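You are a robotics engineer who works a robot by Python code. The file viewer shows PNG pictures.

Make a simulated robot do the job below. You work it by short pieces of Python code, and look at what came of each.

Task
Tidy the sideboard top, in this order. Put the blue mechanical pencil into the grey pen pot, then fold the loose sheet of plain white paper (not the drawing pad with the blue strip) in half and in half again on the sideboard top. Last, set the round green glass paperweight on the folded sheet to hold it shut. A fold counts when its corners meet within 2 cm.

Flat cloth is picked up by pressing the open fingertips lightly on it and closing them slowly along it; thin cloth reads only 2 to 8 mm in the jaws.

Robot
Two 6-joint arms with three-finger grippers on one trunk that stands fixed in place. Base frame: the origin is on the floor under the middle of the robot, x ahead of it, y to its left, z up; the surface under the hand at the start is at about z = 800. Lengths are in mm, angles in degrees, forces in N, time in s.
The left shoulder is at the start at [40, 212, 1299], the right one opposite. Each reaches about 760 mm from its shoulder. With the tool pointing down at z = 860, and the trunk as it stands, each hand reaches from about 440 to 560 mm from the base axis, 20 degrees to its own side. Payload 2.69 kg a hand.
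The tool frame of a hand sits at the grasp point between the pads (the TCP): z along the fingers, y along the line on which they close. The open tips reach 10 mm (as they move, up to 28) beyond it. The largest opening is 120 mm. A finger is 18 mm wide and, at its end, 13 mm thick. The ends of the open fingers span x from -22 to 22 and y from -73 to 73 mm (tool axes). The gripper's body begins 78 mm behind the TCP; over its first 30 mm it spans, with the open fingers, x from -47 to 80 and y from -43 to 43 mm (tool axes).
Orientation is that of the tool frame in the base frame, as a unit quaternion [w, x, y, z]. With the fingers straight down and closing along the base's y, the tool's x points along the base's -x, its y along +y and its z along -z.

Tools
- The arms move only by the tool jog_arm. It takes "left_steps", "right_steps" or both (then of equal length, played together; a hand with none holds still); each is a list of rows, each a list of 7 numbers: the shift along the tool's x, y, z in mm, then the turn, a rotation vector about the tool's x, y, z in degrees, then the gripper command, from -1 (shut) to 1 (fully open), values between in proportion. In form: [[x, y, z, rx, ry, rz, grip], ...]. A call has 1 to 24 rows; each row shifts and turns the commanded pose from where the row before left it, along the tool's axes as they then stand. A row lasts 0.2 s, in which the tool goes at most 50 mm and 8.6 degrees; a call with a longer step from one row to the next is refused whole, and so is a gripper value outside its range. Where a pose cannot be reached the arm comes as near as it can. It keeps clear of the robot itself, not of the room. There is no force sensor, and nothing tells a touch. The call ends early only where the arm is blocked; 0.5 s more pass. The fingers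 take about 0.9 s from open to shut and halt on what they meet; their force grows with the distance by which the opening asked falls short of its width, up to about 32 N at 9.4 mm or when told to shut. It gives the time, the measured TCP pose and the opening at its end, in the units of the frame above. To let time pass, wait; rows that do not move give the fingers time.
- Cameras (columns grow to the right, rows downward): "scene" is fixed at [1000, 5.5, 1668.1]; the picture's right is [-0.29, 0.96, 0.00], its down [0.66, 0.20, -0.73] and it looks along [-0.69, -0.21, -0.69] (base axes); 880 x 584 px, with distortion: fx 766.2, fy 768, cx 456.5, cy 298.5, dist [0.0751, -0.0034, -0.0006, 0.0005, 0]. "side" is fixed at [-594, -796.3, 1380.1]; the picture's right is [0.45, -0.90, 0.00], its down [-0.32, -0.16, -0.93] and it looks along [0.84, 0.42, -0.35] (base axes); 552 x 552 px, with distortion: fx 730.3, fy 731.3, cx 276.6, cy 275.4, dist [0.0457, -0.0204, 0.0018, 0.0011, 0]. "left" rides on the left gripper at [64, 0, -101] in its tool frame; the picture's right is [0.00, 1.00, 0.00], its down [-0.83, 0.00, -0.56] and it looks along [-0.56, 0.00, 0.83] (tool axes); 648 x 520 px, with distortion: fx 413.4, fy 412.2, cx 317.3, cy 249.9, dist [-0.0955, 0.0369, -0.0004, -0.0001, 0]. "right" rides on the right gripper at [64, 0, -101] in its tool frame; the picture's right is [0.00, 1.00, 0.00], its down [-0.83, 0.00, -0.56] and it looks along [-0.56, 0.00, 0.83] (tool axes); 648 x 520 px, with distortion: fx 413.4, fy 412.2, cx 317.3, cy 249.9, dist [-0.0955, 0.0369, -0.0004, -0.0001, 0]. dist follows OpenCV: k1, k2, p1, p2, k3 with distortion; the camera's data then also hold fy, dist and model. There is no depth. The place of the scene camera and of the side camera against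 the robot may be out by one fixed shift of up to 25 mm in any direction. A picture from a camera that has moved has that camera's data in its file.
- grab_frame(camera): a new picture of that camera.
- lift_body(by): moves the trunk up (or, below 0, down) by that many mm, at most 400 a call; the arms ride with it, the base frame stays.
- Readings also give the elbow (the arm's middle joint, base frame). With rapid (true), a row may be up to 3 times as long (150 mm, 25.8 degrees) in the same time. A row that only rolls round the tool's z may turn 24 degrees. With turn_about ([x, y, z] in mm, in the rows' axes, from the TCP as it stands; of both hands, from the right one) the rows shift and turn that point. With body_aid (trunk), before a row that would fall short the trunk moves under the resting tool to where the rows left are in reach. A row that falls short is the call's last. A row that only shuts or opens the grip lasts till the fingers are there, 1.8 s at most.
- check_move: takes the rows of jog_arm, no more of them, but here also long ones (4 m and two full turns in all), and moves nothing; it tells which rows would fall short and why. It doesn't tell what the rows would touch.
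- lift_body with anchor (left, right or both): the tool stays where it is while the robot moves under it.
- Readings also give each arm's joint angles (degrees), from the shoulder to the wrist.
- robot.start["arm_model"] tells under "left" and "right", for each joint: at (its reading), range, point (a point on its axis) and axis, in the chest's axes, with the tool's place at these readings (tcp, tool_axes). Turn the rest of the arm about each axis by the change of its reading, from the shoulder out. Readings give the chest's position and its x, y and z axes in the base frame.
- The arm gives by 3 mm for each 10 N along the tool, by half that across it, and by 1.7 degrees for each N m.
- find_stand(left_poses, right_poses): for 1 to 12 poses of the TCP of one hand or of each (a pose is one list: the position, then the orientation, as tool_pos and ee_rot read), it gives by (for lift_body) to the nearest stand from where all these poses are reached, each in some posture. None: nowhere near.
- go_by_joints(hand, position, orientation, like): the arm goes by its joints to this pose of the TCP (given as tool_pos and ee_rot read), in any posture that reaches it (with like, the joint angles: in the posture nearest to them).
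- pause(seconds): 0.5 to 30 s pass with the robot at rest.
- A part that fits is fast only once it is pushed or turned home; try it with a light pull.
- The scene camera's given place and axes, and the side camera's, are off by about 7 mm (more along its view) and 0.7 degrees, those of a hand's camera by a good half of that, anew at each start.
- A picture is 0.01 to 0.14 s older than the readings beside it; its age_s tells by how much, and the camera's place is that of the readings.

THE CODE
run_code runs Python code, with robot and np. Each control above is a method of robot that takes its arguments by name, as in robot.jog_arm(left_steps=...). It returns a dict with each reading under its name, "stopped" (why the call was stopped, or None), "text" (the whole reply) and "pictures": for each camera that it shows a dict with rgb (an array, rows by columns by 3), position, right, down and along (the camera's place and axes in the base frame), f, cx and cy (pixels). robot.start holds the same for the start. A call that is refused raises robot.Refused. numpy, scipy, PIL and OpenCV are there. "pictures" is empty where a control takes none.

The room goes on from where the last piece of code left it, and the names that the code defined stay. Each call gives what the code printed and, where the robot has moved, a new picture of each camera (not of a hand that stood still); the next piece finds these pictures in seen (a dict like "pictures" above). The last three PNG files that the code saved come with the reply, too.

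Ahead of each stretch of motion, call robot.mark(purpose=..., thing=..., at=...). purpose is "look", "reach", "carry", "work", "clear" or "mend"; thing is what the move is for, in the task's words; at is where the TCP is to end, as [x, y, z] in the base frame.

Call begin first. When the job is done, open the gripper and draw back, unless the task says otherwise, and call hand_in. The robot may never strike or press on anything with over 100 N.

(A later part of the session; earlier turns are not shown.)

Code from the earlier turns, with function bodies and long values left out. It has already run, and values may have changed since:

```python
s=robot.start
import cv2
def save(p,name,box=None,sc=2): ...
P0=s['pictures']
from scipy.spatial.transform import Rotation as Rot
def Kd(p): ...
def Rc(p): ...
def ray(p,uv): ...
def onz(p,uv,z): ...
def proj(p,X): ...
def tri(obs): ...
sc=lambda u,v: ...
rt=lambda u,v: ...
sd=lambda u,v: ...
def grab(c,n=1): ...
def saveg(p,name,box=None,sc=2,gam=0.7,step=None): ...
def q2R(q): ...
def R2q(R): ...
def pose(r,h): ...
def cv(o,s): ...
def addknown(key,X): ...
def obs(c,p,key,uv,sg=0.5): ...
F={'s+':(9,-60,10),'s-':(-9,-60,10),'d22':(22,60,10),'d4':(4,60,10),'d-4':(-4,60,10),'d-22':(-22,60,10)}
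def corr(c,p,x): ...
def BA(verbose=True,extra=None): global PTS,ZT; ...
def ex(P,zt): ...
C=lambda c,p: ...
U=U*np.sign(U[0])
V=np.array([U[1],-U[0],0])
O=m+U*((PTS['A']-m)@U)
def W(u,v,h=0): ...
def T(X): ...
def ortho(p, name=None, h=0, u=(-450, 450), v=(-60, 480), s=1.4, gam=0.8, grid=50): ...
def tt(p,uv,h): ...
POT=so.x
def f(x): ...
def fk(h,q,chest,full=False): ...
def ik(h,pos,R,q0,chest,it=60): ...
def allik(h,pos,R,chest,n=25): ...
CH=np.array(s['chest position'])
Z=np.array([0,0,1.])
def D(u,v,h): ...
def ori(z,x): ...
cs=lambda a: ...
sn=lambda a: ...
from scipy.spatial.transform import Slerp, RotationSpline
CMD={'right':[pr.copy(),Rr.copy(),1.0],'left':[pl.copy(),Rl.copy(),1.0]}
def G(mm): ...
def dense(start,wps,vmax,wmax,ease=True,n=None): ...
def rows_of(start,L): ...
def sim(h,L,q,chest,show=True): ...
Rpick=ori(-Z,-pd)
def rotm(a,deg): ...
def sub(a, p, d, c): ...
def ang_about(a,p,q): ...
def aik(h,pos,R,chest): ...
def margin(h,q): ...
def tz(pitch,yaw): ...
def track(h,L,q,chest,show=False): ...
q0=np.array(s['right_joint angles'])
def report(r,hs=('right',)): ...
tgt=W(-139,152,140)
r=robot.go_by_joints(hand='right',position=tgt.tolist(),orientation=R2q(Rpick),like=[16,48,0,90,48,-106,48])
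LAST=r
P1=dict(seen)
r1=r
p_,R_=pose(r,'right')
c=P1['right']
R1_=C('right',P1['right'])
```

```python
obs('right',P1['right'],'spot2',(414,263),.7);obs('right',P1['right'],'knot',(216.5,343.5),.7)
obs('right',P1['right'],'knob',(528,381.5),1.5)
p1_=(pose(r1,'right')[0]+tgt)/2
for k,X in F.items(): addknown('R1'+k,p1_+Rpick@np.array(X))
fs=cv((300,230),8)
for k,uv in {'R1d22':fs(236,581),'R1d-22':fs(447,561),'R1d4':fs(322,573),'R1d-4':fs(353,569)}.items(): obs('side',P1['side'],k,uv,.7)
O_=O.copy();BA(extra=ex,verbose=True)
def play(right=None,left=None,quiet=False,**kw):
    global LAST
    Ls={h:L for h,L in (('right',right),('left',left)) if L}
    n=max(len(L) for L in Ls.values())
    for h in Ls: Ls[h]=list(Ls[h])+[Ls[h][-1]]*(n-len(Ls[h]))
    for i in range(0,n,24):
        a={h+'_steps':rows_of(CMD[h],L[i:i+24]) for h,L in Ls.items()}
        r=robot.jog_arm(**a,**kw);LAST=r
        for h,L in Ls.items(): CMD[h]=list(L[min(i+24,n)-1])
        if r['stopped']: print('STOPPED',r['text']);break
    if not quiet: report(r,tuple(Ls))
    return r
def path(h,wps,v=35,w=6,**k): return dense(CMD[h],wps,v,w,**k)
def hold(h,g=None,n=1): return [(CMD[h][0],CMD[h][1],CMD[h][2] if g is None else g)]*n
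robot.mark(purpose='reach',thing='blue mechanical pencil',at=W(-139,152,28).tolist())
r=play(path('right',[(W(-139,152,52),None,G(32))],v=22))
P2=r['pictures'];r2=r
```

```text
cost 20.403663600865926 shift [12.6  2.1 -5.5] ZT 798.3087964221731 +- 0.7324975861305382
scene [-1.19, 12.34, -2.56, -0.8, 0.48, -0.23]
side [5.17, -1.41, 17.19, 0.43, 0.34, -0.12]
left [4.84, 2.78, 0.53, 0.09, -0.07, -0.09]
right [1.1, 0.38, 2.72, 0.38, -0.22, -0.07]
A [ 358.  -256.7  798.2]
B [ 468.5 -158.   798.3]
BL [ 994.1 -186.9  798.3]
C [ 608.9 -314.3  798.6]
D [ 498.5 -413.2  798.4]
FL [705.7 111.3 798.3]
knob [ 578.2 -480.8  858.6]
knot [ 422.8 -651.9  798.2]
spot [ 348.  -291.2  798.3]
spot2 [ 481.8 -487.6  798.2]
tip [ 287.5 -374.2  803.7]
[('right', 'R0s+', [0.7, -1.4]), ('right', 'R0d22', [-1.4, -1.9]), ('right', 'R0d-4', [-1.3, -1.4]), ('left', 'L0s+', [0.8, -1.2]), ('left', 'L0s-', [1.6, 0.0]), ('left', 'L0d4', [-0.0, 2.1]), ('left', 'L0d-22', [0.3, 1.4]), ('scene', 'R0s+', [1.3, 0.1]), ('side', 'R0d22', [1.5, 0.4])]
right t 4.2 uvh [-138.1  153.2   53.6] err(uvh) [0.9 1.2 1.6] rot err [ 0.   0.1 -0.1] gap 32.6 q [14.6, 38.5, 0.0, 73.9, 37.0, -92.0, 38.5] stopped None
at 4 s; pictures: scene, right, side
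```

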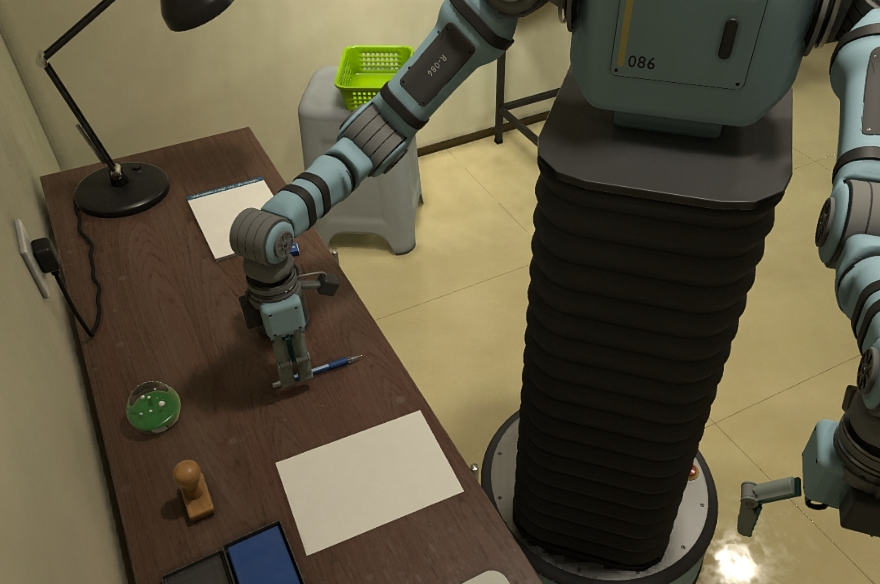

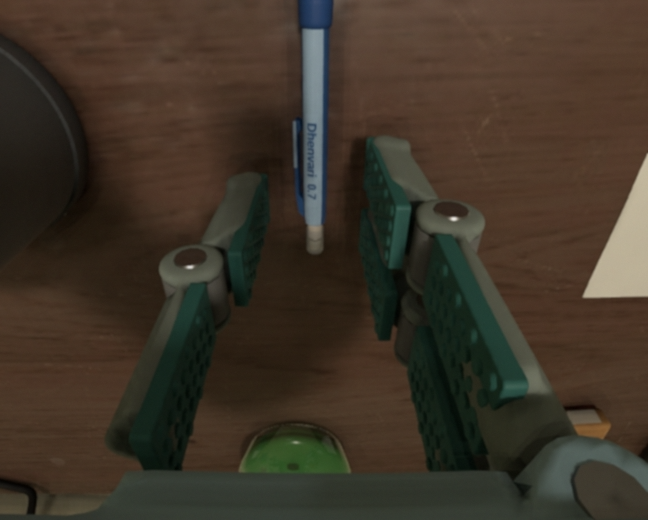

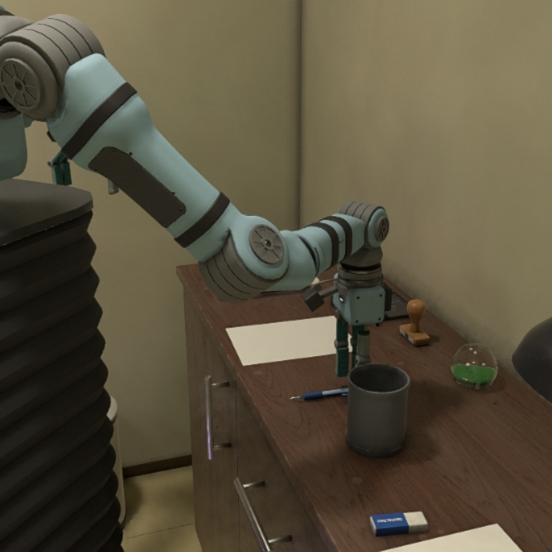

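```python
c=P2['right'];p_,R_=pose(r2,'right');print(R_.T@(c['position']-p_));print((Rc(c)@R_*1000))
# mean mount
mounts=[(pose(rr,'right')[1].T@(pp['right']['position']-pose(rr,'right')[0]),Rc(pp['right'])@pose(rr,'right')[1]) for rr,pp in ((s,P0),(r1,P1),(r2,P2))]
MP=np.mean([m[0] for m in mounts],0);MR=Rot.from_matrix([m[1] for m in mounts]).mean().as_matrix();print(MP)
def toolcam():
    q=dict(P0['right']);q['position']=MP;q['right'],q['down'],q['along']=MR;return C('right',q)
TC=toolcam()
def onx(uv,x):
    o,v=ray(TC,uv);return o+v*(x-o[0])/v[0]
for uv,x in ((rt(234,400),9),(rt(262,496),-9),(rt(1055,324),22),(rt(980,562),-22)): print('open',onx(uv,x))
saveg(P2['right'],'a.png',(200,90,440,330),5,step=20)
saveg(P2['scene'],'b.png',(250,320,370,410),9,step=10)
for z in (24,26,28): print(z,proj(TC,[(22,16.3,z),(9,-16.3,z),(-9,-16.3,z)]).ravel())
print(proj(C('right',P2['right']),PTS['D']))
```

```text
Traceback (most recent call last):
  File "code14", line 2, in <module>
    c=P2['right'];p_,R_=pose(r2,'right');print(R_.T@(c['position']-p_));print((Rc(c)@R_*1000))
      ~~^^^^^^^^^
KeyError: 'right'
at 4 s; pictures: none, as the robot has not moved
```

```python
P2=dict(seen)
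c=P2['right'];p_,R_=pose(r2,'right');print(R_.T@(c['position']-p_));print((Rc(c)@R_*1000))
mounts=[(pose(rr,'right')[1].T@(pp['right']['position']-pose(rr,'right')[0]),Rc(pp['right'])@pose(rr,'right')[1]) for rr,pp in ((s,P0),(r1,P1),(r2,P2))]
MP=np.mean([m[0] for m in mounts],0);MR=Rot.from_matrix([m[1] for m in mounts]).mean().as_matrix();print(MP)
def toolcam():
    q=dict(P0['right']);q['position']=MP;q['right'],q['down'],q['along']=MR;return C('right',q)
TC=toolcam()
def onx(uv,x):
    o,v=ray(TC,uv);return o+v*(x-o[0])/v[0]
for uv,x in ((rt(234,400),9),(rt(262,496),-9),(rt(1055,324),22),(rt(980,562),-22)): print('open',onx(uv,x))
saveg(P2['right'],'a.png',(200,90,440,330),5,step=20)
saveg(P2['scene'],'b.png',(250,320,370,410),9,step=10)
for z in (24,26,28): print(z,proj(TC,[(22,16.3,z),(9,-16.3,z),(-9,-16.3,z)]).ravel())
print(proj(C('right',P2['right']),PTS['D']))
```

```text
[ 64.2  -2.2 -98.3]
[[   4.9 1000.     0.2]
 [-830.8    4.2 -556.6]
 [-556.6    2.6  830.8]]
[  65.5   -1.8 -100. ]
open [  9.  -58.7   8.4]
open [ -9.  -59.5   9.9]
open [22.  57.6  6.9]
open [-22.   58.6   9.8]
24 [371.1 138.1 266.  177.  269.3 225.3]
26 [370.3 136.  266.7 174.4 269.8 222.4]
28 [369.6 133.9 267.3 172.  270.3 219.5]
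[[585.1 294.3]]
at 4 s; pictures: a.png, b.png
```

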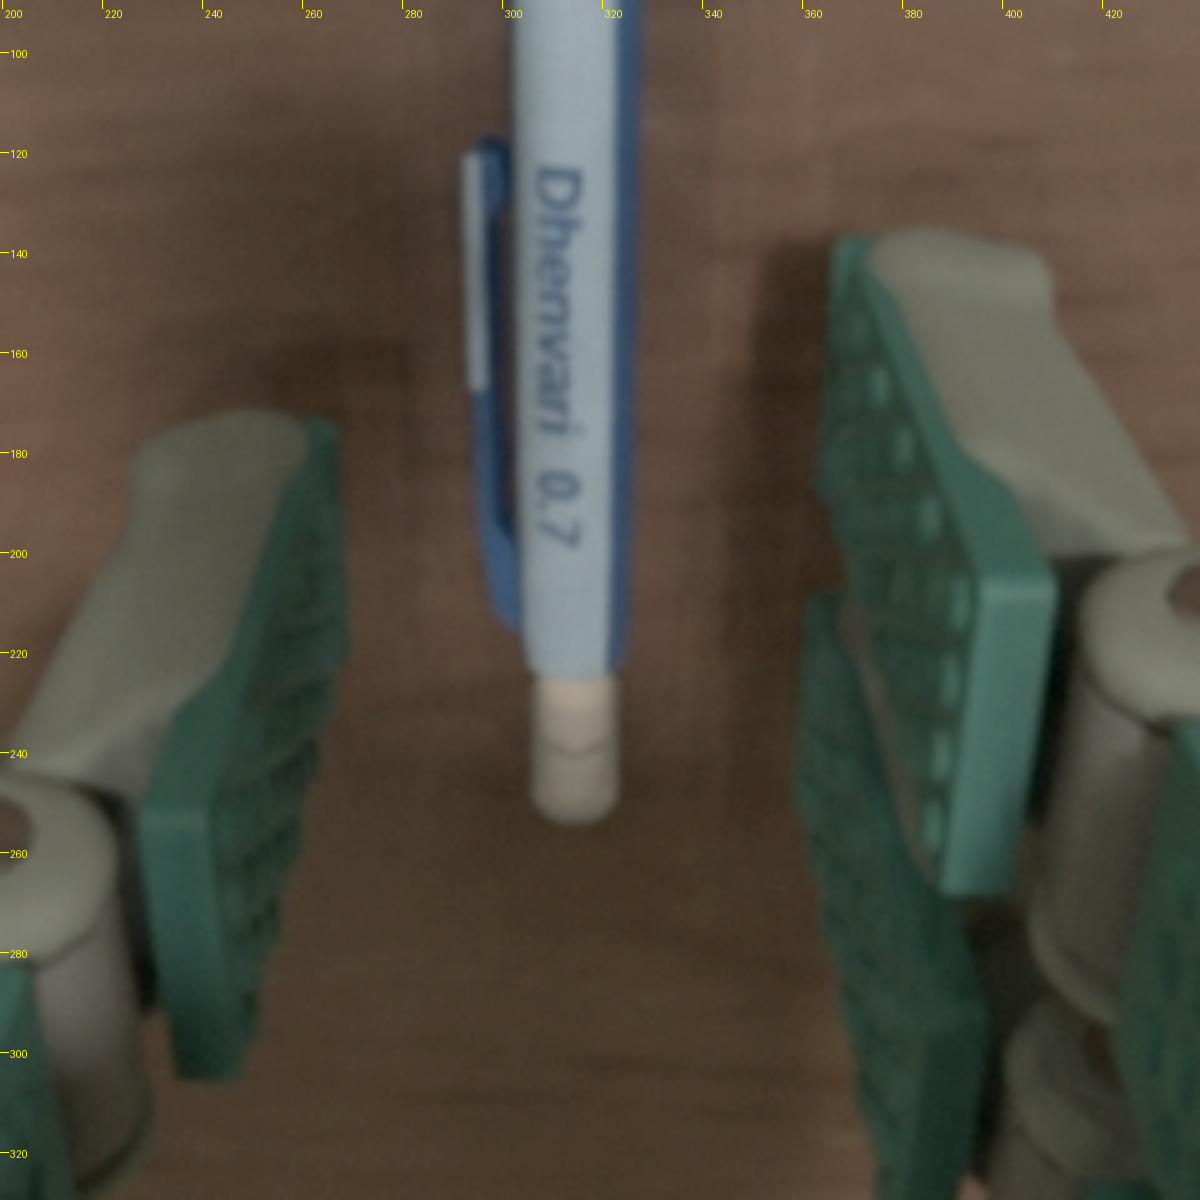

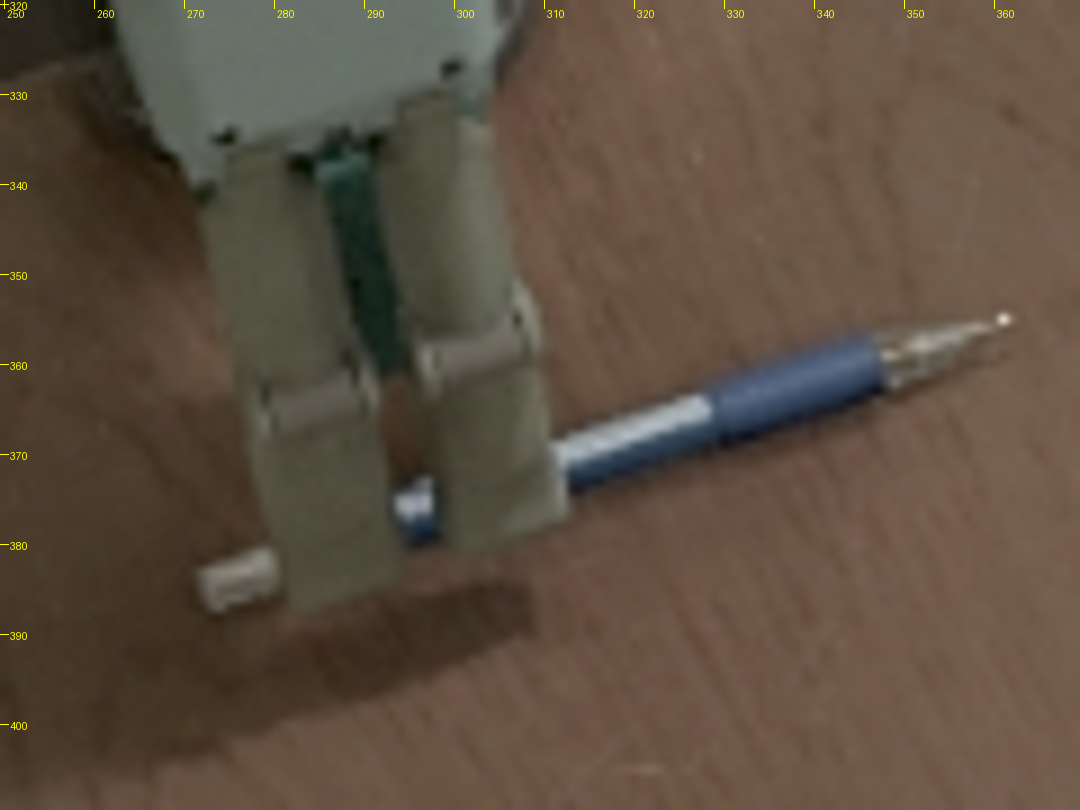

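```python
def handcam(p,pos,R):
    q=dict(p);q['position']=pos+R@MP;q['right'],q['down'],q['along']=MR@R.T;return C('right',q)
for name,(pa,pb) in {'reported cam':(C('right',P1['right']),C('right',P2['right'])),
   'commanded':(handcam(P1['right'],W(-139,152,140),Rpick),handcam(P2['right'],W(-139,152,52),Rpick)),
   'reading':(handcam(P1['right'],*pose(r1,'right')),handcam(P2['right'],*pose(r2,'right')))}.items():
    print(name,'D',tt(pb,(583,297),1),T(PTS['D']))
    for a,b in (((315.5,171.5),(314.5,254.3)),((315.5,149),(314.5,225)),((301,73),(293,120))):
        X,e=tri([(pa,a),(pb,b)]);print('   ',T(X),e)
    best=[]
    for h in np.arange(-6,8.1,1):
        sh=[]
        for box in (((-85,-30),(115,190)),((-225,-190),(120,175))):
            A=cv2.cvtColor(ortho(pa,None,h,*box,s=3,grid=0),cv2.COLOR_RGB2GRAY).astype(np.float32);B=cv2.cvtColor(ortho(pb,None,h,*box,s=3,grid=0),cv2.COLOR_RGB2GRAY).astype(np.float32)
            hp=lambda a:cv2.GaussianBlur(a,(0,0),1.5)-cv2.GaussianBlur(a,(0,0),8)
            A,B=hp(A),hp(B);m=cv2.matchTemplate(A,B[15:-15,15:-15],cv2.TM_CCOEFF_NORMED);i=np.unravel_index(m.argmax(),m.shape);sh.append((np.round((np.array(i)-15)/3,1).tolist(),round(float(m.max()),2)))
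        if h%2==0: print('  h',h,sh)
```

```text
reported cam D [-12. 226.   2.] [-10.7 225.2   1.1]
    [-141.3  189.3    7.8] [0.0, 0.0]
    [-140.5  175.4    7.2] [0.0, 0.0]
    [-145.6  132.5    7.7] [0.0, 0.0]
  h -6.0 [([0.7, 1.0], 0.34), ([0.7, -1.0], 0.89)]
  h -4.0 [([0.3, 0.3], 0.4), ([0.7, -0.7], 0.88)]
  h -2.0 [([0.0, 0.0], 0.45), ([0.3, -0.3], 0.88)]
  h 0.0 [([-0.3, -0.3], 0.48), ([0.0, 0.0], 0.88)]
  h 2.0 [([-0.7, -0.7], 0.5), ([-0.3, 0.7], 0.87)]
  h 4.0 [([-0.7, -1.0], 0.51), ([-0.3, 0.7], 0.86)]
  h 6.0 [([-1.0, -1.3], 0.51), ([-0.7, 1.0], 0.85)]
  h 8.0 [([-1.3, -1.7], 0.49), ([-1.0, 1.7], 0.83)]
commanded D [-12.2 223.8   2. ] [-10.7 225.2   1.1]
    [-141.7  188.9    5.1] [0.2, 0.2]
    [-140.9  175.2    3.8] [0.2, 0.2]
    [-146.5  132.5    0. ] [0.1, 0.1]
  h -6.0 [([0.0, 0.7], 0.35), ([-0.3, -1.0], 0.89)]
  h -4.0 [([-0.3, 0.3], 0.42), ([-0.3, -1.0], 0.88)]
  h -2.0 [([-0.7, 0.0], 0.45), ([-0.7, -0.3], 0.88)]
  h 0.0 [([-1.0, -0.3], 0.45), ([-1.0, 0.0], 0.88)]
  h 2.0 [([-1.0, -0.7], 0.46), ([-1.3, 0.3], 0.88)]
  h 4.0 [([-1.3, -1.0], 0.48), ([-1.7, 0.7], 0.87)]
  h 6.0 [([-1.7, -1.3], 0.5), ([-1.7, 0.7], 0.86)]
  h 8.0 [([-2.0, -1.7], 0.48), ([-2.0, 1.0], 0.84)]
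reading D [-10.2 226.2   2. ] [-10.7 225.2   1.1]
    [-141.2  189.1    7.8] [0.2, 0.2]
    [-140.4  175.5    6.5] [0.2, 0.2]
    [-145.9  133.5    1.3] [0.2, 0.2]
  h -6.0 [([0.3, 2.0], 0.28), ([0.3, -1.0], 0.88)]
  h -4.0 [([0.0, 1.7], 0.31), ([0.0, -0.7], 0.88)]
  h -2.0 [([-0.3, 1.3], 0.36), ([-0.3, -0.3], 0.88)]
  h 0.0 [([-0.7, 1.0], 0.43), ([-0.7, 0.0], 0.88)]
  h 2.0 [([-1.0, 0.7], 0.45), ([-0.7, 0.3], 0.88)]
  h 4.0 [([-1.0, 0.3], 0.45), ([-1.0, 0.7], 0.88)]
  h 6.0 [([-1.3, 0.0], 0.47), ([-1.3, 1.0], 0.87)]
  h 8.0 [([-1.7, -0.3], 0.48), ([-1.7, 1.3], 0.86)]
at 4 s; pictures: none, as the robot has not moved
```

```python
ZT=O[2]
robot.mark(purpose='reach',thing='blue mechanical pencil',at=W(-139.5,152,28.5).tolist())
L=path('right',[(W(-139.5,152,28.5),None,G(28))],v=12)
L+= [(L[-1][0],L[-1][1],G(16)),(L[-1][0],L[-1][1],G(2)),(L[-1][0],L[-1][1],-1)]
r=play(L)
```

```text
right t 6.7 uvh [-139.6  152.3   29.7] err(uvh) [-0.1  0.3  1.2] rot err [ 0.   0.  -0.1] gap 12.3 q [15.0, 36.6, 0.0, 69.1, 35.2, -88.0, 36.2] stopped None
at 7 s; pictures: scene, right, side
```

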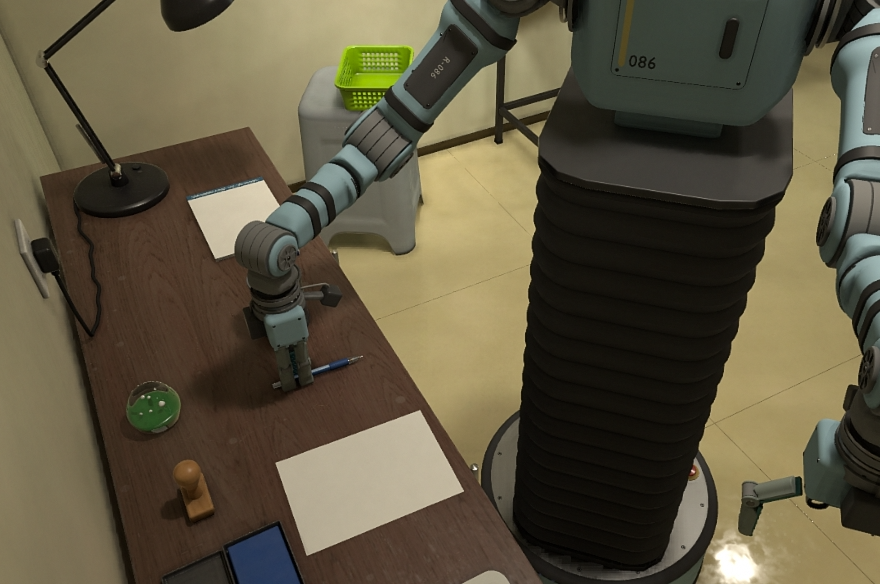

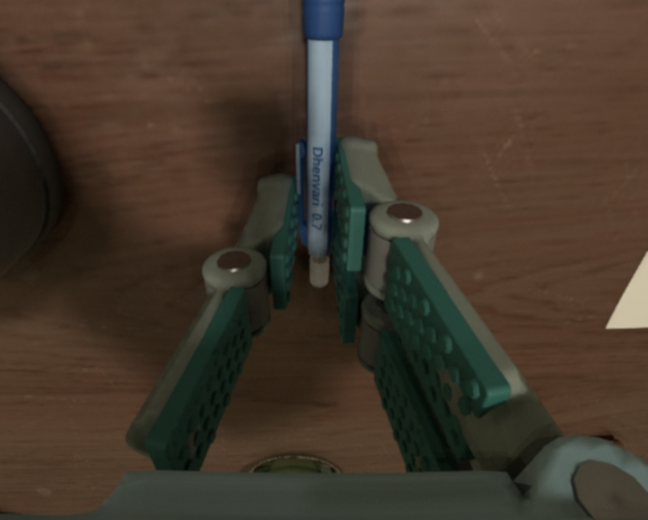

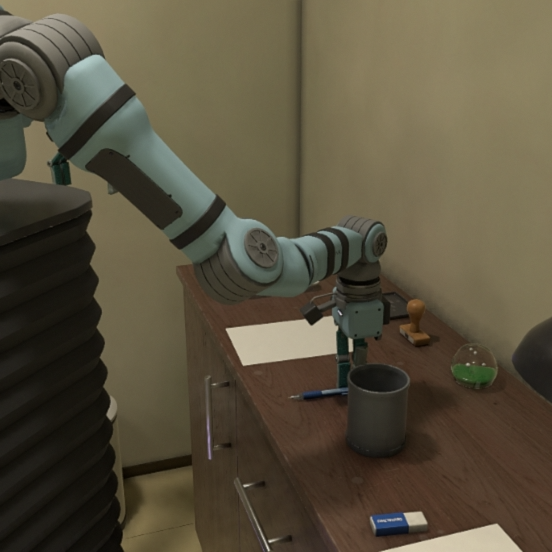

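```python
tipT=np.array([105,0,24.5])
def potpose(phi,yaw,d,h):
    R=ori(tz(phi,yaw),-Z);tip=W(POT[0],POT[1],h)+tz(0,yaw)*d;return tip-R@tipT,R
q=LAST['right_joint angles']
for yaw in (-30,-45):
    pa,Ra=potpose(24,yaw,0,118);pb,Rb=potpose(24,yaw,-22,11)
    mid=W(-165,140,150)
    L=path('right',[(W(-139.5,152,75),None),(mid,Slerp([0,1],Rot.from_matrix([Rpick,Ra]))(.45).as_matrix()),(pa,Ra)],v=32,w=6.5)
    q2,o=track('right',L+dense(L[-1],[(pb,Rb)],20,6),q,CH);print(yaw,len(L),q2,o[:,7].min(),o[:,8].max())
    print(np.array([np.r_[T(p+R@tipT),T(p+R@np.array([85,0,-101]))] for p,R,g in L]))
```

```text
-30 14 [-23.7  29.4   0.  110.3 -39.6 -83.   93.2] 10.111644627863598 10.191790885891123
[[-133.5   47.2   21.5 -134.6   67.1  147. ]
 [-133.5   47.2   50.6 -134.6   67.1  176.1]
 [-131.9   49.2   59.5 -129.8   56.5  186.3]
 [-133.3   50.6   65.2 -127.4   45.4  192. ]
 [-136.9   52.6   69.1 -126.8   35.   194.6]
 [-142.3   56.1   72.6 -127.7   26.6  195.3]
 [-149.    62.2   76.8 -129.4   21.4  195.6]
 [-158.4   70.6   82.2 -133.7   18.9  195.7]
 [-172.3   79.8   88.1 -142.1   18.2  195. ]
 [-190.1   90.    94.4 -154.4   19.3  193.8]
 [-211.3  101.1  101.3 -170.    22.4  192.1]
 [-235.4  113.3  108.7 -188.6   27.5  190. ]
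 [-255.1  123.   114.7 -204.1   32.9  188.3]
 [-266.1  128.5  118.  -212.9   36.2  187.3]]
-45 15 [-12.3  24.2   0.  103.1 -42.3 -94.8  92.5] 0.4833168602673652 9.084526754869387
[[-133.5   47.2   21.6 -134.6   67.1  147.1]
 [-133.5   47.2   50.6 -134.6   67.1  176.1]
 [-130.3   49.1   59.6 -127.2   58.   186.3]
 [-129.8   50.6   65.4 -121.8   48.5  192.2]
 [-131.5   52.4   69.1 -118.1   39.8  194.9]
 [-135.    55.4   72.  -115.8   32.6  195.6]
 [-140.    60.4   75.3 -114.5   28.   195.5]
 [-146.6   67.8   79.8 -114.5   26.5  195.6]
 [-157.2   76.1   84.8 -118.2   26.7  195.2]
 [-171.9   85.1   90.3 -125.8   28.5  194.3]
 [-190.1   94.8   96.2 -136.9   31.9  193. ]
 [-211.5  104.9  102.5 -151.1   36.9  191.3]
 [-235.6  115.6  109.4 -168.2   43.5  189.5]
 [-255.2  123.9  114.9 -182.6   49.6  188.1]
 [-266.1  128.5  118.  -190.8   53.1  187.3]]
at 7 s; pictures: none, as the robot has not moved
```

```python
yaw=-30
pa,Ra=potpose(24,yaw,0,118);pb,Rb=potpose(24,yaw,-22,11)
L=path('right',[(W(-139.5,152,75),None),(W(-165,140,178),Slerp([0,1],Rot.from_matrix([Rpick,Ra]))(.45).as_matrix()),(pa,Ra)],v=32,w=6.5)
q2,o=track('right',L,q,CH);print(len(L),o[:,7].min(),o[:,8].max());print(np.array([T(p+R@tipT) for p,R,g in L])[-6:])
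print(robot.check_move(right_steps=rows_of(CMD['right'],L))['text'])
robot.mark(purpose='carry',thing='blue mechanical pencil',at=pb.tolist())
r=play(L)
```

```text
14 6.170682121171154 11.08894539405452
[[-172.3   79.8  111.5]
 [-190.1   90.   114.8]
 [-211.3  101.1  117.3]
 [-235.4  113.3  118.6]
 [-255.1  123.   118.5]
 [-266.1  128.5  118. ]]
every row is in reach
right t 9.9 uvh [-276.   145.9  224.9] err(uvh) [ 0.3 -0.1  1. ] rot err [0.2 0.1 0.2] gap 12.3 q [-27.9, 57.5, 0.0, 129.1, -15.7, -103.9, 100.6] stopped None
at 10 s; pictures: scene, right, side
```

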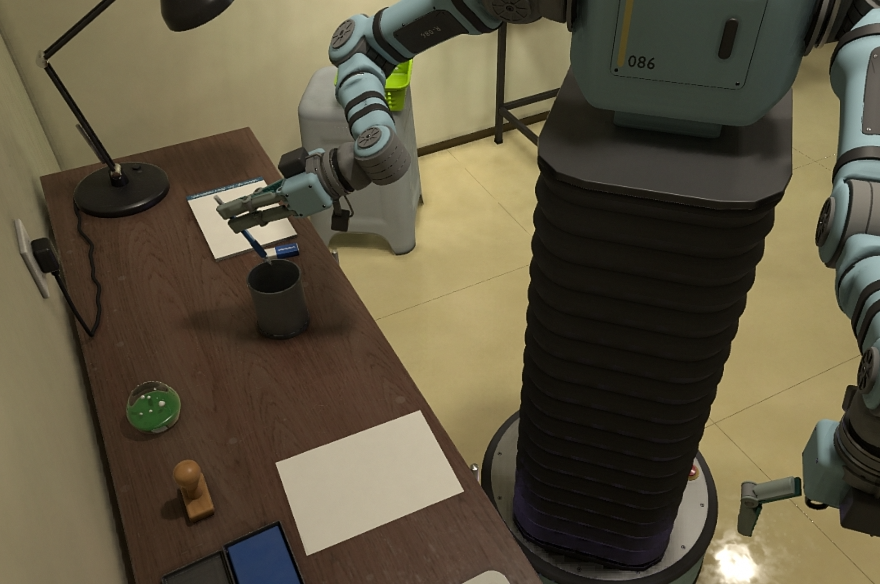

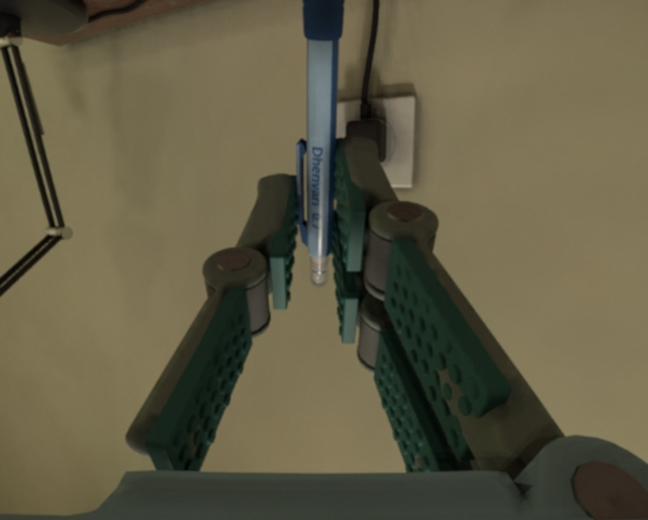

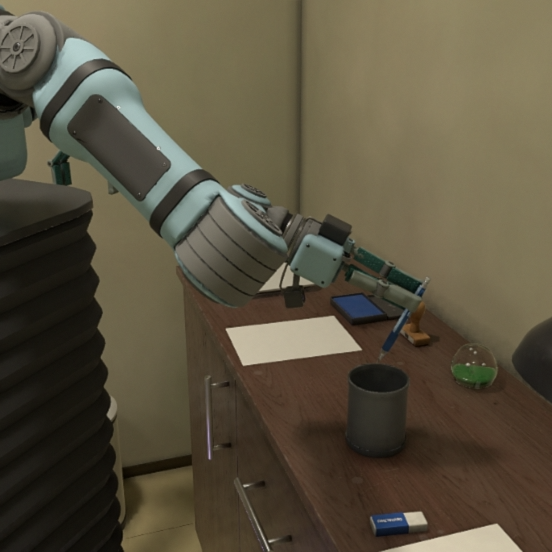

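```python
X,e=tri([(C('scene',seen['scene']),(271,263.5)),(C('side',seen['side']),(379,361))]);print(T(X),e)
L=path('right',[(pb,Rb)],v=22)
robot.mark(purpose='carry',thing='blue mechanical pencil',at=pb.tolist())
if np.linalg.norm(T(X)[:2]-POT[:2])<12: r=play(L)
```

```text
[-265.   129.2  122.8] [0.4, 0.4]
right t 11.8 uvh [-263.9  126.   115.5] err(uvh) [ 1.3 -1.  -1.4] rot err [0.  0.2 0.1] gap 12.3 q [-23.5, 29.0, 0.0, 109.8, -40.0, -82.7, 93.1] stopped None
at 12 s; pictures: scene, right, side
```

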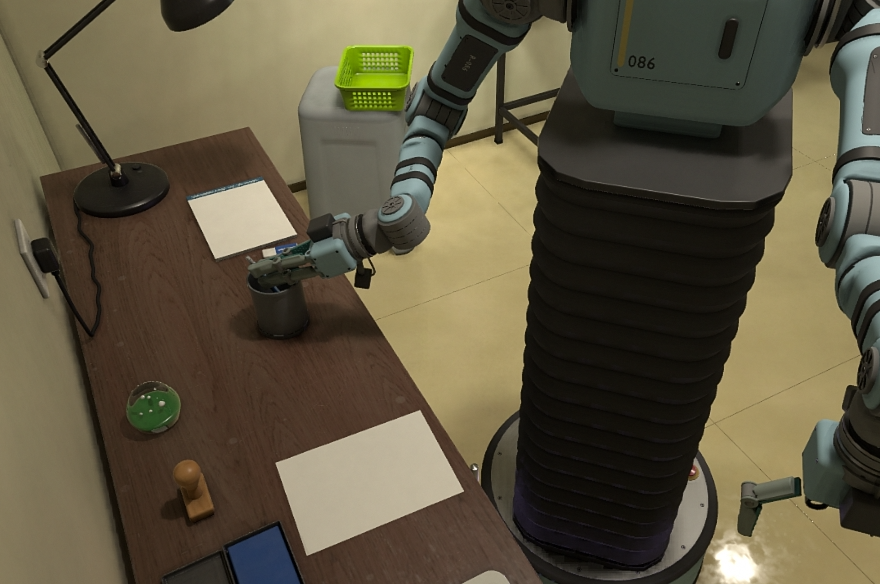

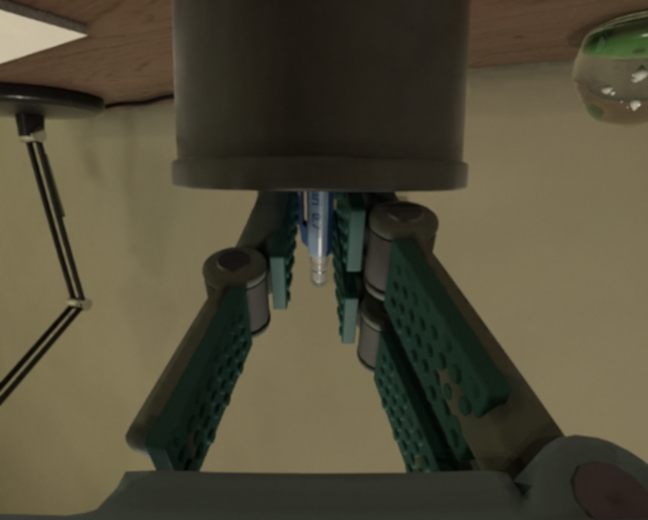

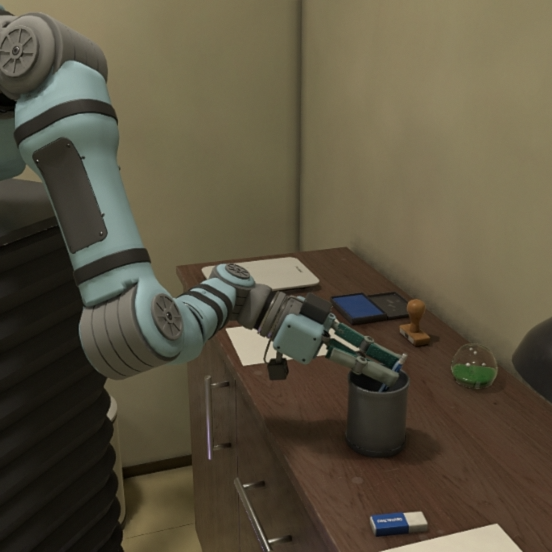

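```python
def foldR(pit,yaw,sx):
    # tool x along the held edge; sx=+1: tool x = +u at yaw 0 (two fingers on top), -1: single finger on top
    z=tz(pit,yaw);return ori(z,sx*D(cs(yaw),-sn(yaw),0))
def mg(h,Ft,R,dz,e=25):
    return int(max([margin(h,q) for q in aik(h,Ft-e*R[:,2],R,CH+Z*dz) if q[1]<90]+[-1]))
for dz in (60,0,-50,-100):
    print('trunk',dz,'pinch margin, cols u=-50..150')
    for yaw in (0,20):
      for pit in (15,25,35,45):
        print('  yaw',yaw,'pit',pit,[mg('right',W(u,-4,0),foldR(pit,yaw,1),dz) for u in range(-50,151,25)])
for dz in (60,0,-50,-100):
    print('trunk',dz,'fold toward +u at v=80: max pitch; cols u=0..200')
    for hh in (100,60,20):
        print('  h',hh,[max([p for p in range(30,150,5) if mg('right',W(u,80,hh),foldR(p,90,1),dz)>1]+[0]) for u in range(0,201,25)])
for sx in (1,-1):
    print(sx,aik('right',W(0,-27,10),foldR(30,0,sx),CH),aik('right',W(130,80,45),foldR(95,90,sx),CH))
```

```text
trunk 60 pinch margin, cols u=-50..150
  yaw 0 pit 15 [10, 9, 7, -1, -1, -1, -1, -1, -1]
  yaw 0 pit 25 [10, 8, 6, 4, 3, 2, -1, -1, -1]
  yaw 0 pit 35 [10, 8, 6, 4, 3, 1, 0, -1, -1]
  yaw 0 pit 45 [12, 10, 7, 5, 3, 2, 1, 0, -1]
  yaw 20 pit 15 [18, 16, 14, 12, 10, 9, -1, -1, -1]
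  yaw 20 pit 25 [18, 16, 13, 11, 9, 7, 6, 4, 3]
  yaw 20 pit 35 [19, 16, 14, 11, 9, 7, 5, 3, 2]
  yaw 20 pit 45 [21, 18, 15, 12, 9, 7, 5, 4, 2]
trunk 0 pinch margin, cols u=-50..150
  yaw 0 pit 15 [7, 5, 3, 2, 0, -1, -1, -1, -1]
  yaw 0 pit 25 [6, 4, 2, 0, -1, -1, -1, -1, -1]
  yaw 0 pit 35 [7, 4, 1, -1, -1, -1, -1, -1, -1]
  yaw 0 pit 45 [9, 6, 3, 0, -1, -1, -1, -1, -1]
  yaw 20 pit 15 [17, 14, 12, 9, 7, 5, 3, 2, 1]
  yaw 20 pit 25 [17, 14, 11, 8, 6, 3, 1, 0, -1]
  yaw 20 pit 35 [18, 14, 11, 8, 5, 3, 0, -1, -1]
  yaw 20 pit 45 [21, 16, 12, 9, 6, 3, 1, -1, -1]
trunk -50 pinch margin, cols u=-50..150
  yaw 0 pit 15 [4, 1, -1, -1, -1, -1, -1, -1, -1]
  yaw 0 pit 25 [2, -1, -1, -1, -1, -1, -1, -1, -1]
  yaw 0 pit 35 [3, -1, -1, -1, -1, -1, -1, -1, -1]
  yaw 0 pit 45 [6, 2, -1, -1, -1, -1, -1, -1, -1]
  yaw 20 pit 15 [16, 12, 9, 6, 4, 1, -1, -1, -1]
  yaw 20 pit 25 [16, 12, 8, 5, 2, -1, -1, -1, -1]
  yaw 20 pit 35 [17, 12, 8, 4, 1, -1, -1, -1, -1]
  yaw 20 pit 45 [18, 15, 10, 6, 2, -1, -1, -1, -1]
trunk -100 pinch margin, cols u=-50..150
  yaw 0 pit 15 [-1, -1, -1, -1, -1, -1, -1, -1, -1]
  yaw 0 pit 25 [-1, -1, -1, -1, -1, -1, -1, -1, -1]
  yaw 0 pit 35 [-1, -1, -1, -1, -1, -1, -1, -1, -1]
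  yaw 0 pit 45 [1, -1, -1, -1, -1, -1, -1, -1, -1]
  yaw 20 pit 15 [14, 9, 6, 2, -1, -1, -1, -1, -1]
  yaw 20 pit 25 [14, 9, 4, 0, -1, -1, -1, -1, -1]
  yaw 20 pit 35 [12, 9, 4, -1, -1, -1, -1, -1, -1]
  yaw 20 pit 45 [7, 9, 6, 1, -1, -1, -1, -1, -1]
trunk 60 fold toward +u at v=80: max pitch; cols u=0..200
  h 100 [125, 120, 115, 110, 105, 100, 95, 90, 80]
  h 60 [120, 115, 110, 105, 100, 95, 90, 80, 75]
  h 20 [110, 105, 100, 95, 90, 85, 80, 70, 60]
trunk 0 fold toward +u at v=80: max pitch; cols u=0..200
  h 100 [80, 80, 120, 115, 110, 105, 100, 95, 90]
  h 60 [125, 120, 115, 110, 105, 100, 95, 90, 85]
  h 20 [120, 115, 110, 105, 100, 95, 90, 85, 80]
trunk -50 fold toward +u at v=80: max pitch; cols u=0..200
  h 100 [75, 75, 70, 70, 70, 110, 105, 100, 95]
  h 60 [135, 130, 125, 115, 110, 105, 100, 95, 90]
  h 20 [130, 125, 120, 115, 110, 105, 95, 90, 85]
trunk -100 fold toward +u at v=80: max pitch; cols u=0..200
  h 100 [70, 65, 65, 65, 65, 65, 65, 100, 95]
  h 60 [75, 70, 70, 70, 70, 110, 105, 100, 95]
  h 20 [80, 75, 125, 120, 115, 105, 100, 95, 90]
1 [array([-18.4, -21.2,   0. ,  86.6,  89.8,  42.3,  -0.2])] [array([ 47.7,  -1.8,   0. ,  34.6,  -4.6, -86. ,  46.9])]
-1 [array([-18.4, -21.2,   0. ,  86.6, -90.3, -42.3,  -0.2])] [array([  47.7,   -1.8,    0. ,   34.6,   -4.6,  -86. , -133.1])]
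at 12 s; pictures: none, as the robot has not moved
```

```python
Rd0=foldR(90,-3,-1)
pc=W(66,124,0)
back=pb-Rb[:,2]*45+Z*18
L0=hold('right',G(25),1)
L1=dense([pb,Rb,G(25)],[(back,Rb,G(26)),(W(-110,85,140),Slerp([0,1],Rot.from_matrix([Rb,Rd0]))(.45).as_matrix(),G(36)),(W(40,118,75),Rd0,G(40)),(pc+Z*42,None,None)],36,8)
q2,o=track('right',L1,LAST['right_joint angles'],CH,True)
print(robot.check_move(right_steps=rows_of(CMD['right'],L0+L1))['text'])
# later poses
for u in (-70,-40):
  for pit,yw in ((25,10),(30,12),(35,15)):
    R=foldR(pit,yw,-1);st=CMD['right']
    LL=L1[-1:]+[(W(u,50,90),foldR(60,yw,-1),0),(W(u,-4,0)-27*R[:,2]-30*tz(0,yw),R,0),(W(u,-4,0)-27*R[:,2],R,0)]
    print(u,pit,yw,robot.check_move(right_steps=rows_of(st,L1[1::3]+LL))['text'])
```

```text
0 [-259.  113.  132.] [-25.  28.   0. 116. -41. -86.  91.] m 28 d 6 elbow [-351. -201.  255.]
1 [-246.   92.  153.] [-26.  25.   0. 123. -44. -90.  85.] m 21 d 7 elbow [-344. -218.  248.]
2 [-231.   90.  153.] [-26.  24.   0. 126. -42. -89.  78.] m 18 d 7 elbow [-344. -220.  248.]
3 [-214.   88.  152.] [-26.  24.   0. 128. -38. -87.  70.] m 16 d 8 elbow [-344. -220.  248.]
4 [-196.   87.  151.] [-25.  24.   0. 129. -34. -86.  62.] m 15 d 8 elbow [-342. -217.  247.]
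5 [-178.   86.  149.] [-24.  24.   0. 131. -29. -86.  54.] m 13 d 8 elbow [-337. -212.  245.]
6 [-159.   86.  147.] [-22.  24.   0. 131. -24. -87.  46.] m 13 d 8 elbow [-330. -205.  242.]
7 [-140.   85.  144.] [-19.  25.   0. 132. -19. -88.  38.] m 12 d 8 elbow [-322. -196.  239.]
8 [-122.   85.  142.] [-16.  25.   0. 131. -13. -90.  31.] m 13 d 8 elbow [-312. -185.  237.]
9 [-104.   85.  139.] [-12.  25.   0. 130.  -7. -92.  24.] m 14 d 7 elbow [-302. -172.  235.]
10 [-88.  86. 136.] [ -8.  25.   0. 128.  -2. -94.  16.] m 16 d 7 elbow [-289. -159.  234.]
11 [-72.  88. 132.] [ -4.  25.   0. 125.   4. -97.   9.] m 18 d 7 elbow [-275. -146.  233.]
12 [-57.  91. 127.] [  0.  25.   0. 120.   8. -99.   2.] m 16 d 7 elbow [-258. -133.  234.]
13 [-42.  95. 121.] [   5.   23.    0.  115.   11. -101.   -6.] m 14 d 8 elbow [-239. -121.  235.]
14 [-26. 100. 114.] [  10.   22.    0.  109.   13. -102.  -14.] m 13 d 8 elbow [-217. -110.  237.]
15 [-10. 104. 106.] [  15.   20.    0.  101.   14. -104.  -22.] m 11 d 8 elbow [-192. -100.  241.]
16 [  6. 109.  97.] [  21.   17.    0.   92.   14. -104.  -31.] m 11 d 9 elbow [-166.  -90.  248.]
17 [ 23. 114.  86.] [  27.   15.    0.   80.   13. -103.  -39.] m 12 d 11 elbow [-138.  -79.  260.]
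18 [ 42. 118.  74.] [  33.   12.    0.   67.   10. -101.  -47.] m 14 d 14 elbow [-109.  -68.  276.]
19 [ 57. 122.  54.] [ 37.  10.   0.  57.   8. -94. -47.] m 21 d 10 elbow [-92. -66. 285.]
20 [ 66. 124.  42.] [ 39.   9.   0.  50.   7. -89. -48.] m 26 d 7 elbow [-82. -63. 293.]
every row is in reach
-70 25 10 right hand would fall short: row 10, 11 (row 10: the arm would meet the robot's body; short by 47.0 mm and 12.0 degrees; no clear posture reaches the last pose from here; it does with the tool turned by [10.0, 6.0, 10.0] degrees about the base axes; with body_aid the robot looks for a place from which the rows are in reach)
-70 30 12 right hand would fall short: row 10, 11 (row 10: the arm would meet the robot's body; short by 24.0 mm and 5.0 degrees; the last pose is in reach with the trunk moved by 50.0 mm; with body_aid the robot looks for a place from which the rows are in reach)
-70 35 15 every row is in reach
-40 25 10 right hand would fall short: row 10, 11 (row 10: the arm would meet the robot's body; short by 75.0 mm and 20.0 degrees; no clear posture reaches the last pose from here; it does with the tool turned by [10.0, 6.0, 10.0] degrees about the base axes; with body_aid the robot looks for a place from which the rows are in reach)
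-40 30 12 right hand would fall short: row 10, 11 (row 10: the arm would meet the robot's body; short by 63.0 mm and 15.0 degrees; no clear posture reaches the last pose from here; it does with the tool turned by [10.0, 6.0, 9.0] degrees about the base axes; with body_aid the robot looks for a place from which the rows are in reach)
-40 35 15 right hand would fall short: row 10, 11 (row 10: the arm would meet the robot's body; short by 45.0 mm and 9.0 degrees; no clear posture reaches the last pose from here; it does with the tool turned by [8.0, 13.0, 0.0] degrees about the base axes; with body_aid the robot looks for a place from which the rows are in reach)
at 12 s; pictures: scene, side
```

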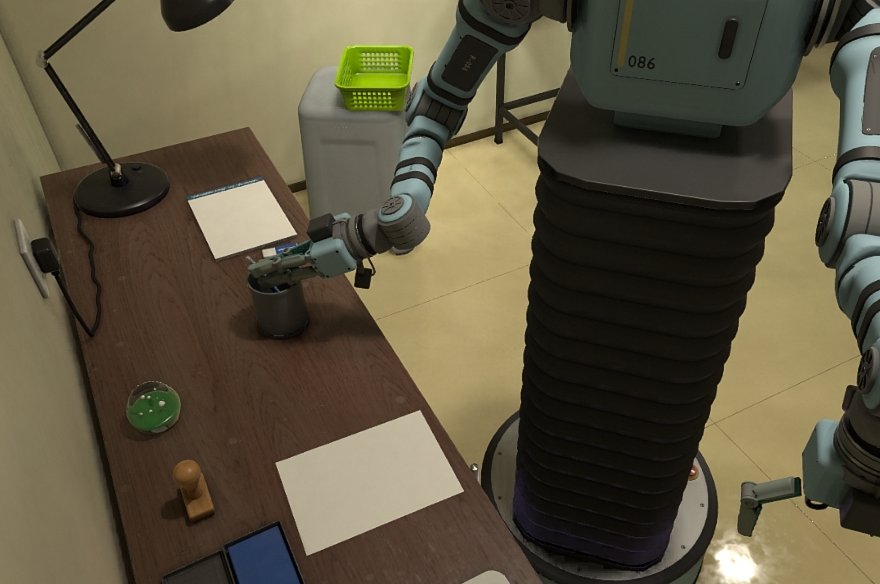

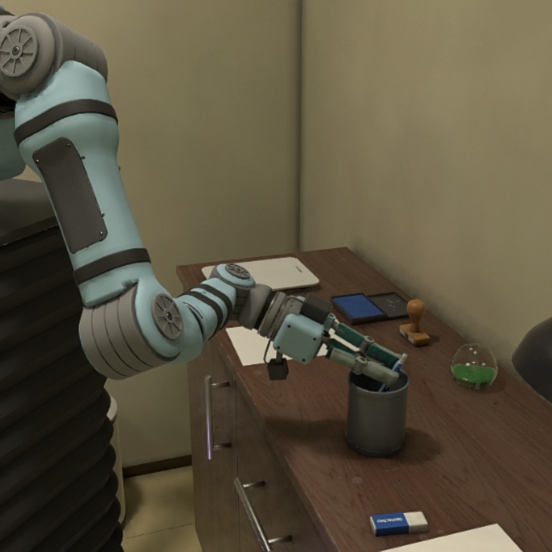

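```python
robot.mark(purpose='clear',thing='blue mechanical pencil',at=back.tolist())
r=play(L0+hold('right',G(25),1),quiet=True)
robot.mark(purpose='reach',thing='sheet of white paper',at=(pc+Z*42).tolist())
r=play(L1)
```

```text
right t 17.3 uvh [ 67.1 123.6  42.1] err(uvh) [ 1.1 -0.4  0.1] rot err [ 0.1 -0.1  0.1] gap 39.6 q [39.0, 9.2, 0.0, 49.8, 7.2, -89.2, -48.0] stopped None
at 17 s; pictures: scene, right, side
```

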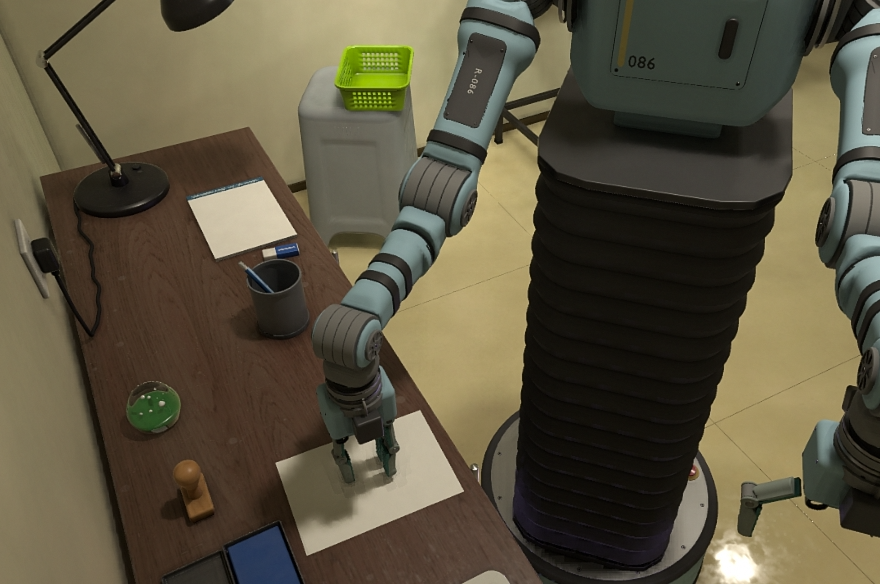

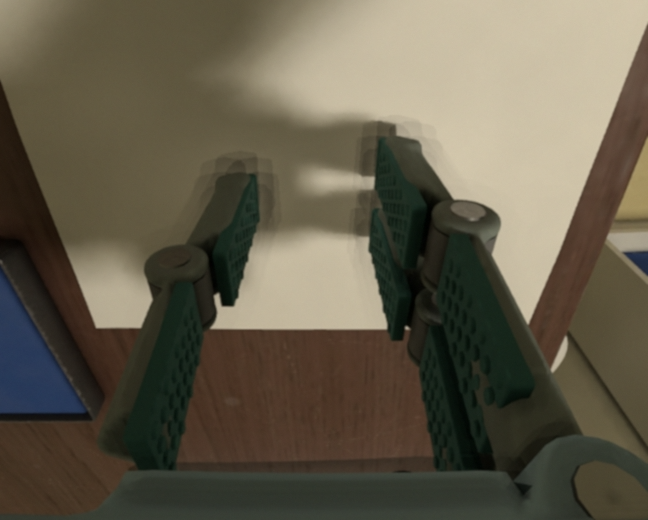

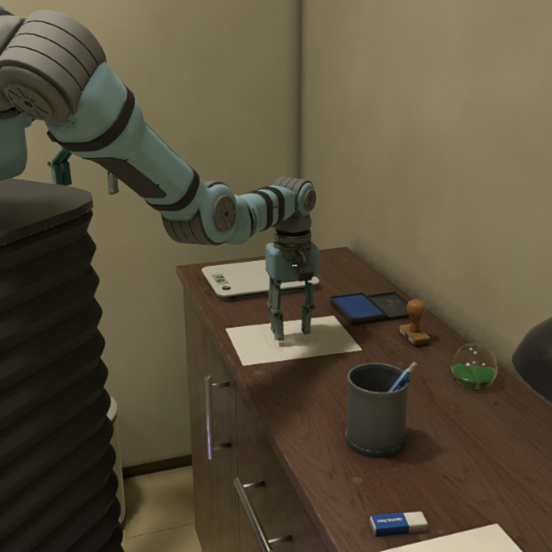

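```python
def ok(h,LL,st=None):
    t=robot.check_move(**{h+'_steps':rows_of(st or CMD[h],LL)})['text'];return 'every row is in reach' in t,t
for yw in (0,15,30,45):
    for pit in (20,30,40,50):
        row=[]
        for u in (-160,-130,-100,-70,-40,-10,20,50,80):
            R=foldR(pit,yw,-1);pp=W(u,-4,0)-27*R[:,2]
            LL=[(W(u,50,80),foldR(65,yw,-1),0),(pp-28*tz(0,yw),R,0),(pp,R,0)]
            row.append('ok' if ok('right',LL)[0] else '--')
        print(yw,pit,row)
H=C('right',seen['right'])
print(tt(H,(96,328),0),T(PTS['C']))
saveg(seen['right'],'a.png',(150,80,500,350),3.5,gam=1)
```

```text
0 20 ['ok', '--', '--', '--', '--', '--', '--', '--', '--']
0 30 ['ok', '--', '--', '--', '--', '--', '--', '--', '--']
0 40 ['ok', 'ok', '--', '--', '--', '--', '--', '--', '--']
0 50 ['ok', 'ok', '--', '--', '--', '--', '--', '--', '--']
15 20 ['ok', 'ok', 'ok', '--', '--', '--', '--', '--', '--']
15 30 ['ok', 'ok', 'ok', '--', '--', '--', '--', '--', '--']
15 40 ['ok', 'ok', 'ok', 'ok', '--', '--', '--', '--', '--']
15 50 ['ok', 'ok', 'ok', 'ok', '--', '--', '--', '--', '--']
30 20 ['ok', 'ok', 'ok', 'ok', '--', '--', '--', '--', '--']
30 30 ['ok', 'ok', 'ok', 'ok', 'ok', 'ok', '--', '--', '--']
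30 40 ['ok', 'ok', 'ok', 'ok', 'ok', 'ok', '--', '--', '--']
30 50 ['ok', 'ok', 'ok', 'ok', 'ok', 'ok', '--', '--', '--']
45 20 ['--', '--', '--', '--', '--', '--', 'ok', 'ok', 'ok']
45 30 ['--', '--', '--', '--', '--', 'ok', 'ok', 'ok', 'ok']
45 40 ['ok', 'ok', 'ok', 'ok', 'ok', 'ok', 'ok', 'ok', 'ok']
45 50 ['ok', 'ok', 'ok', 'ok', 'ok', 'ok', 'ok', 'ok', 'ok']
[138.6 232.6   0. ] [137.3 233.2   1.3]
at 17 s; pictures: scene, side, a.png
```

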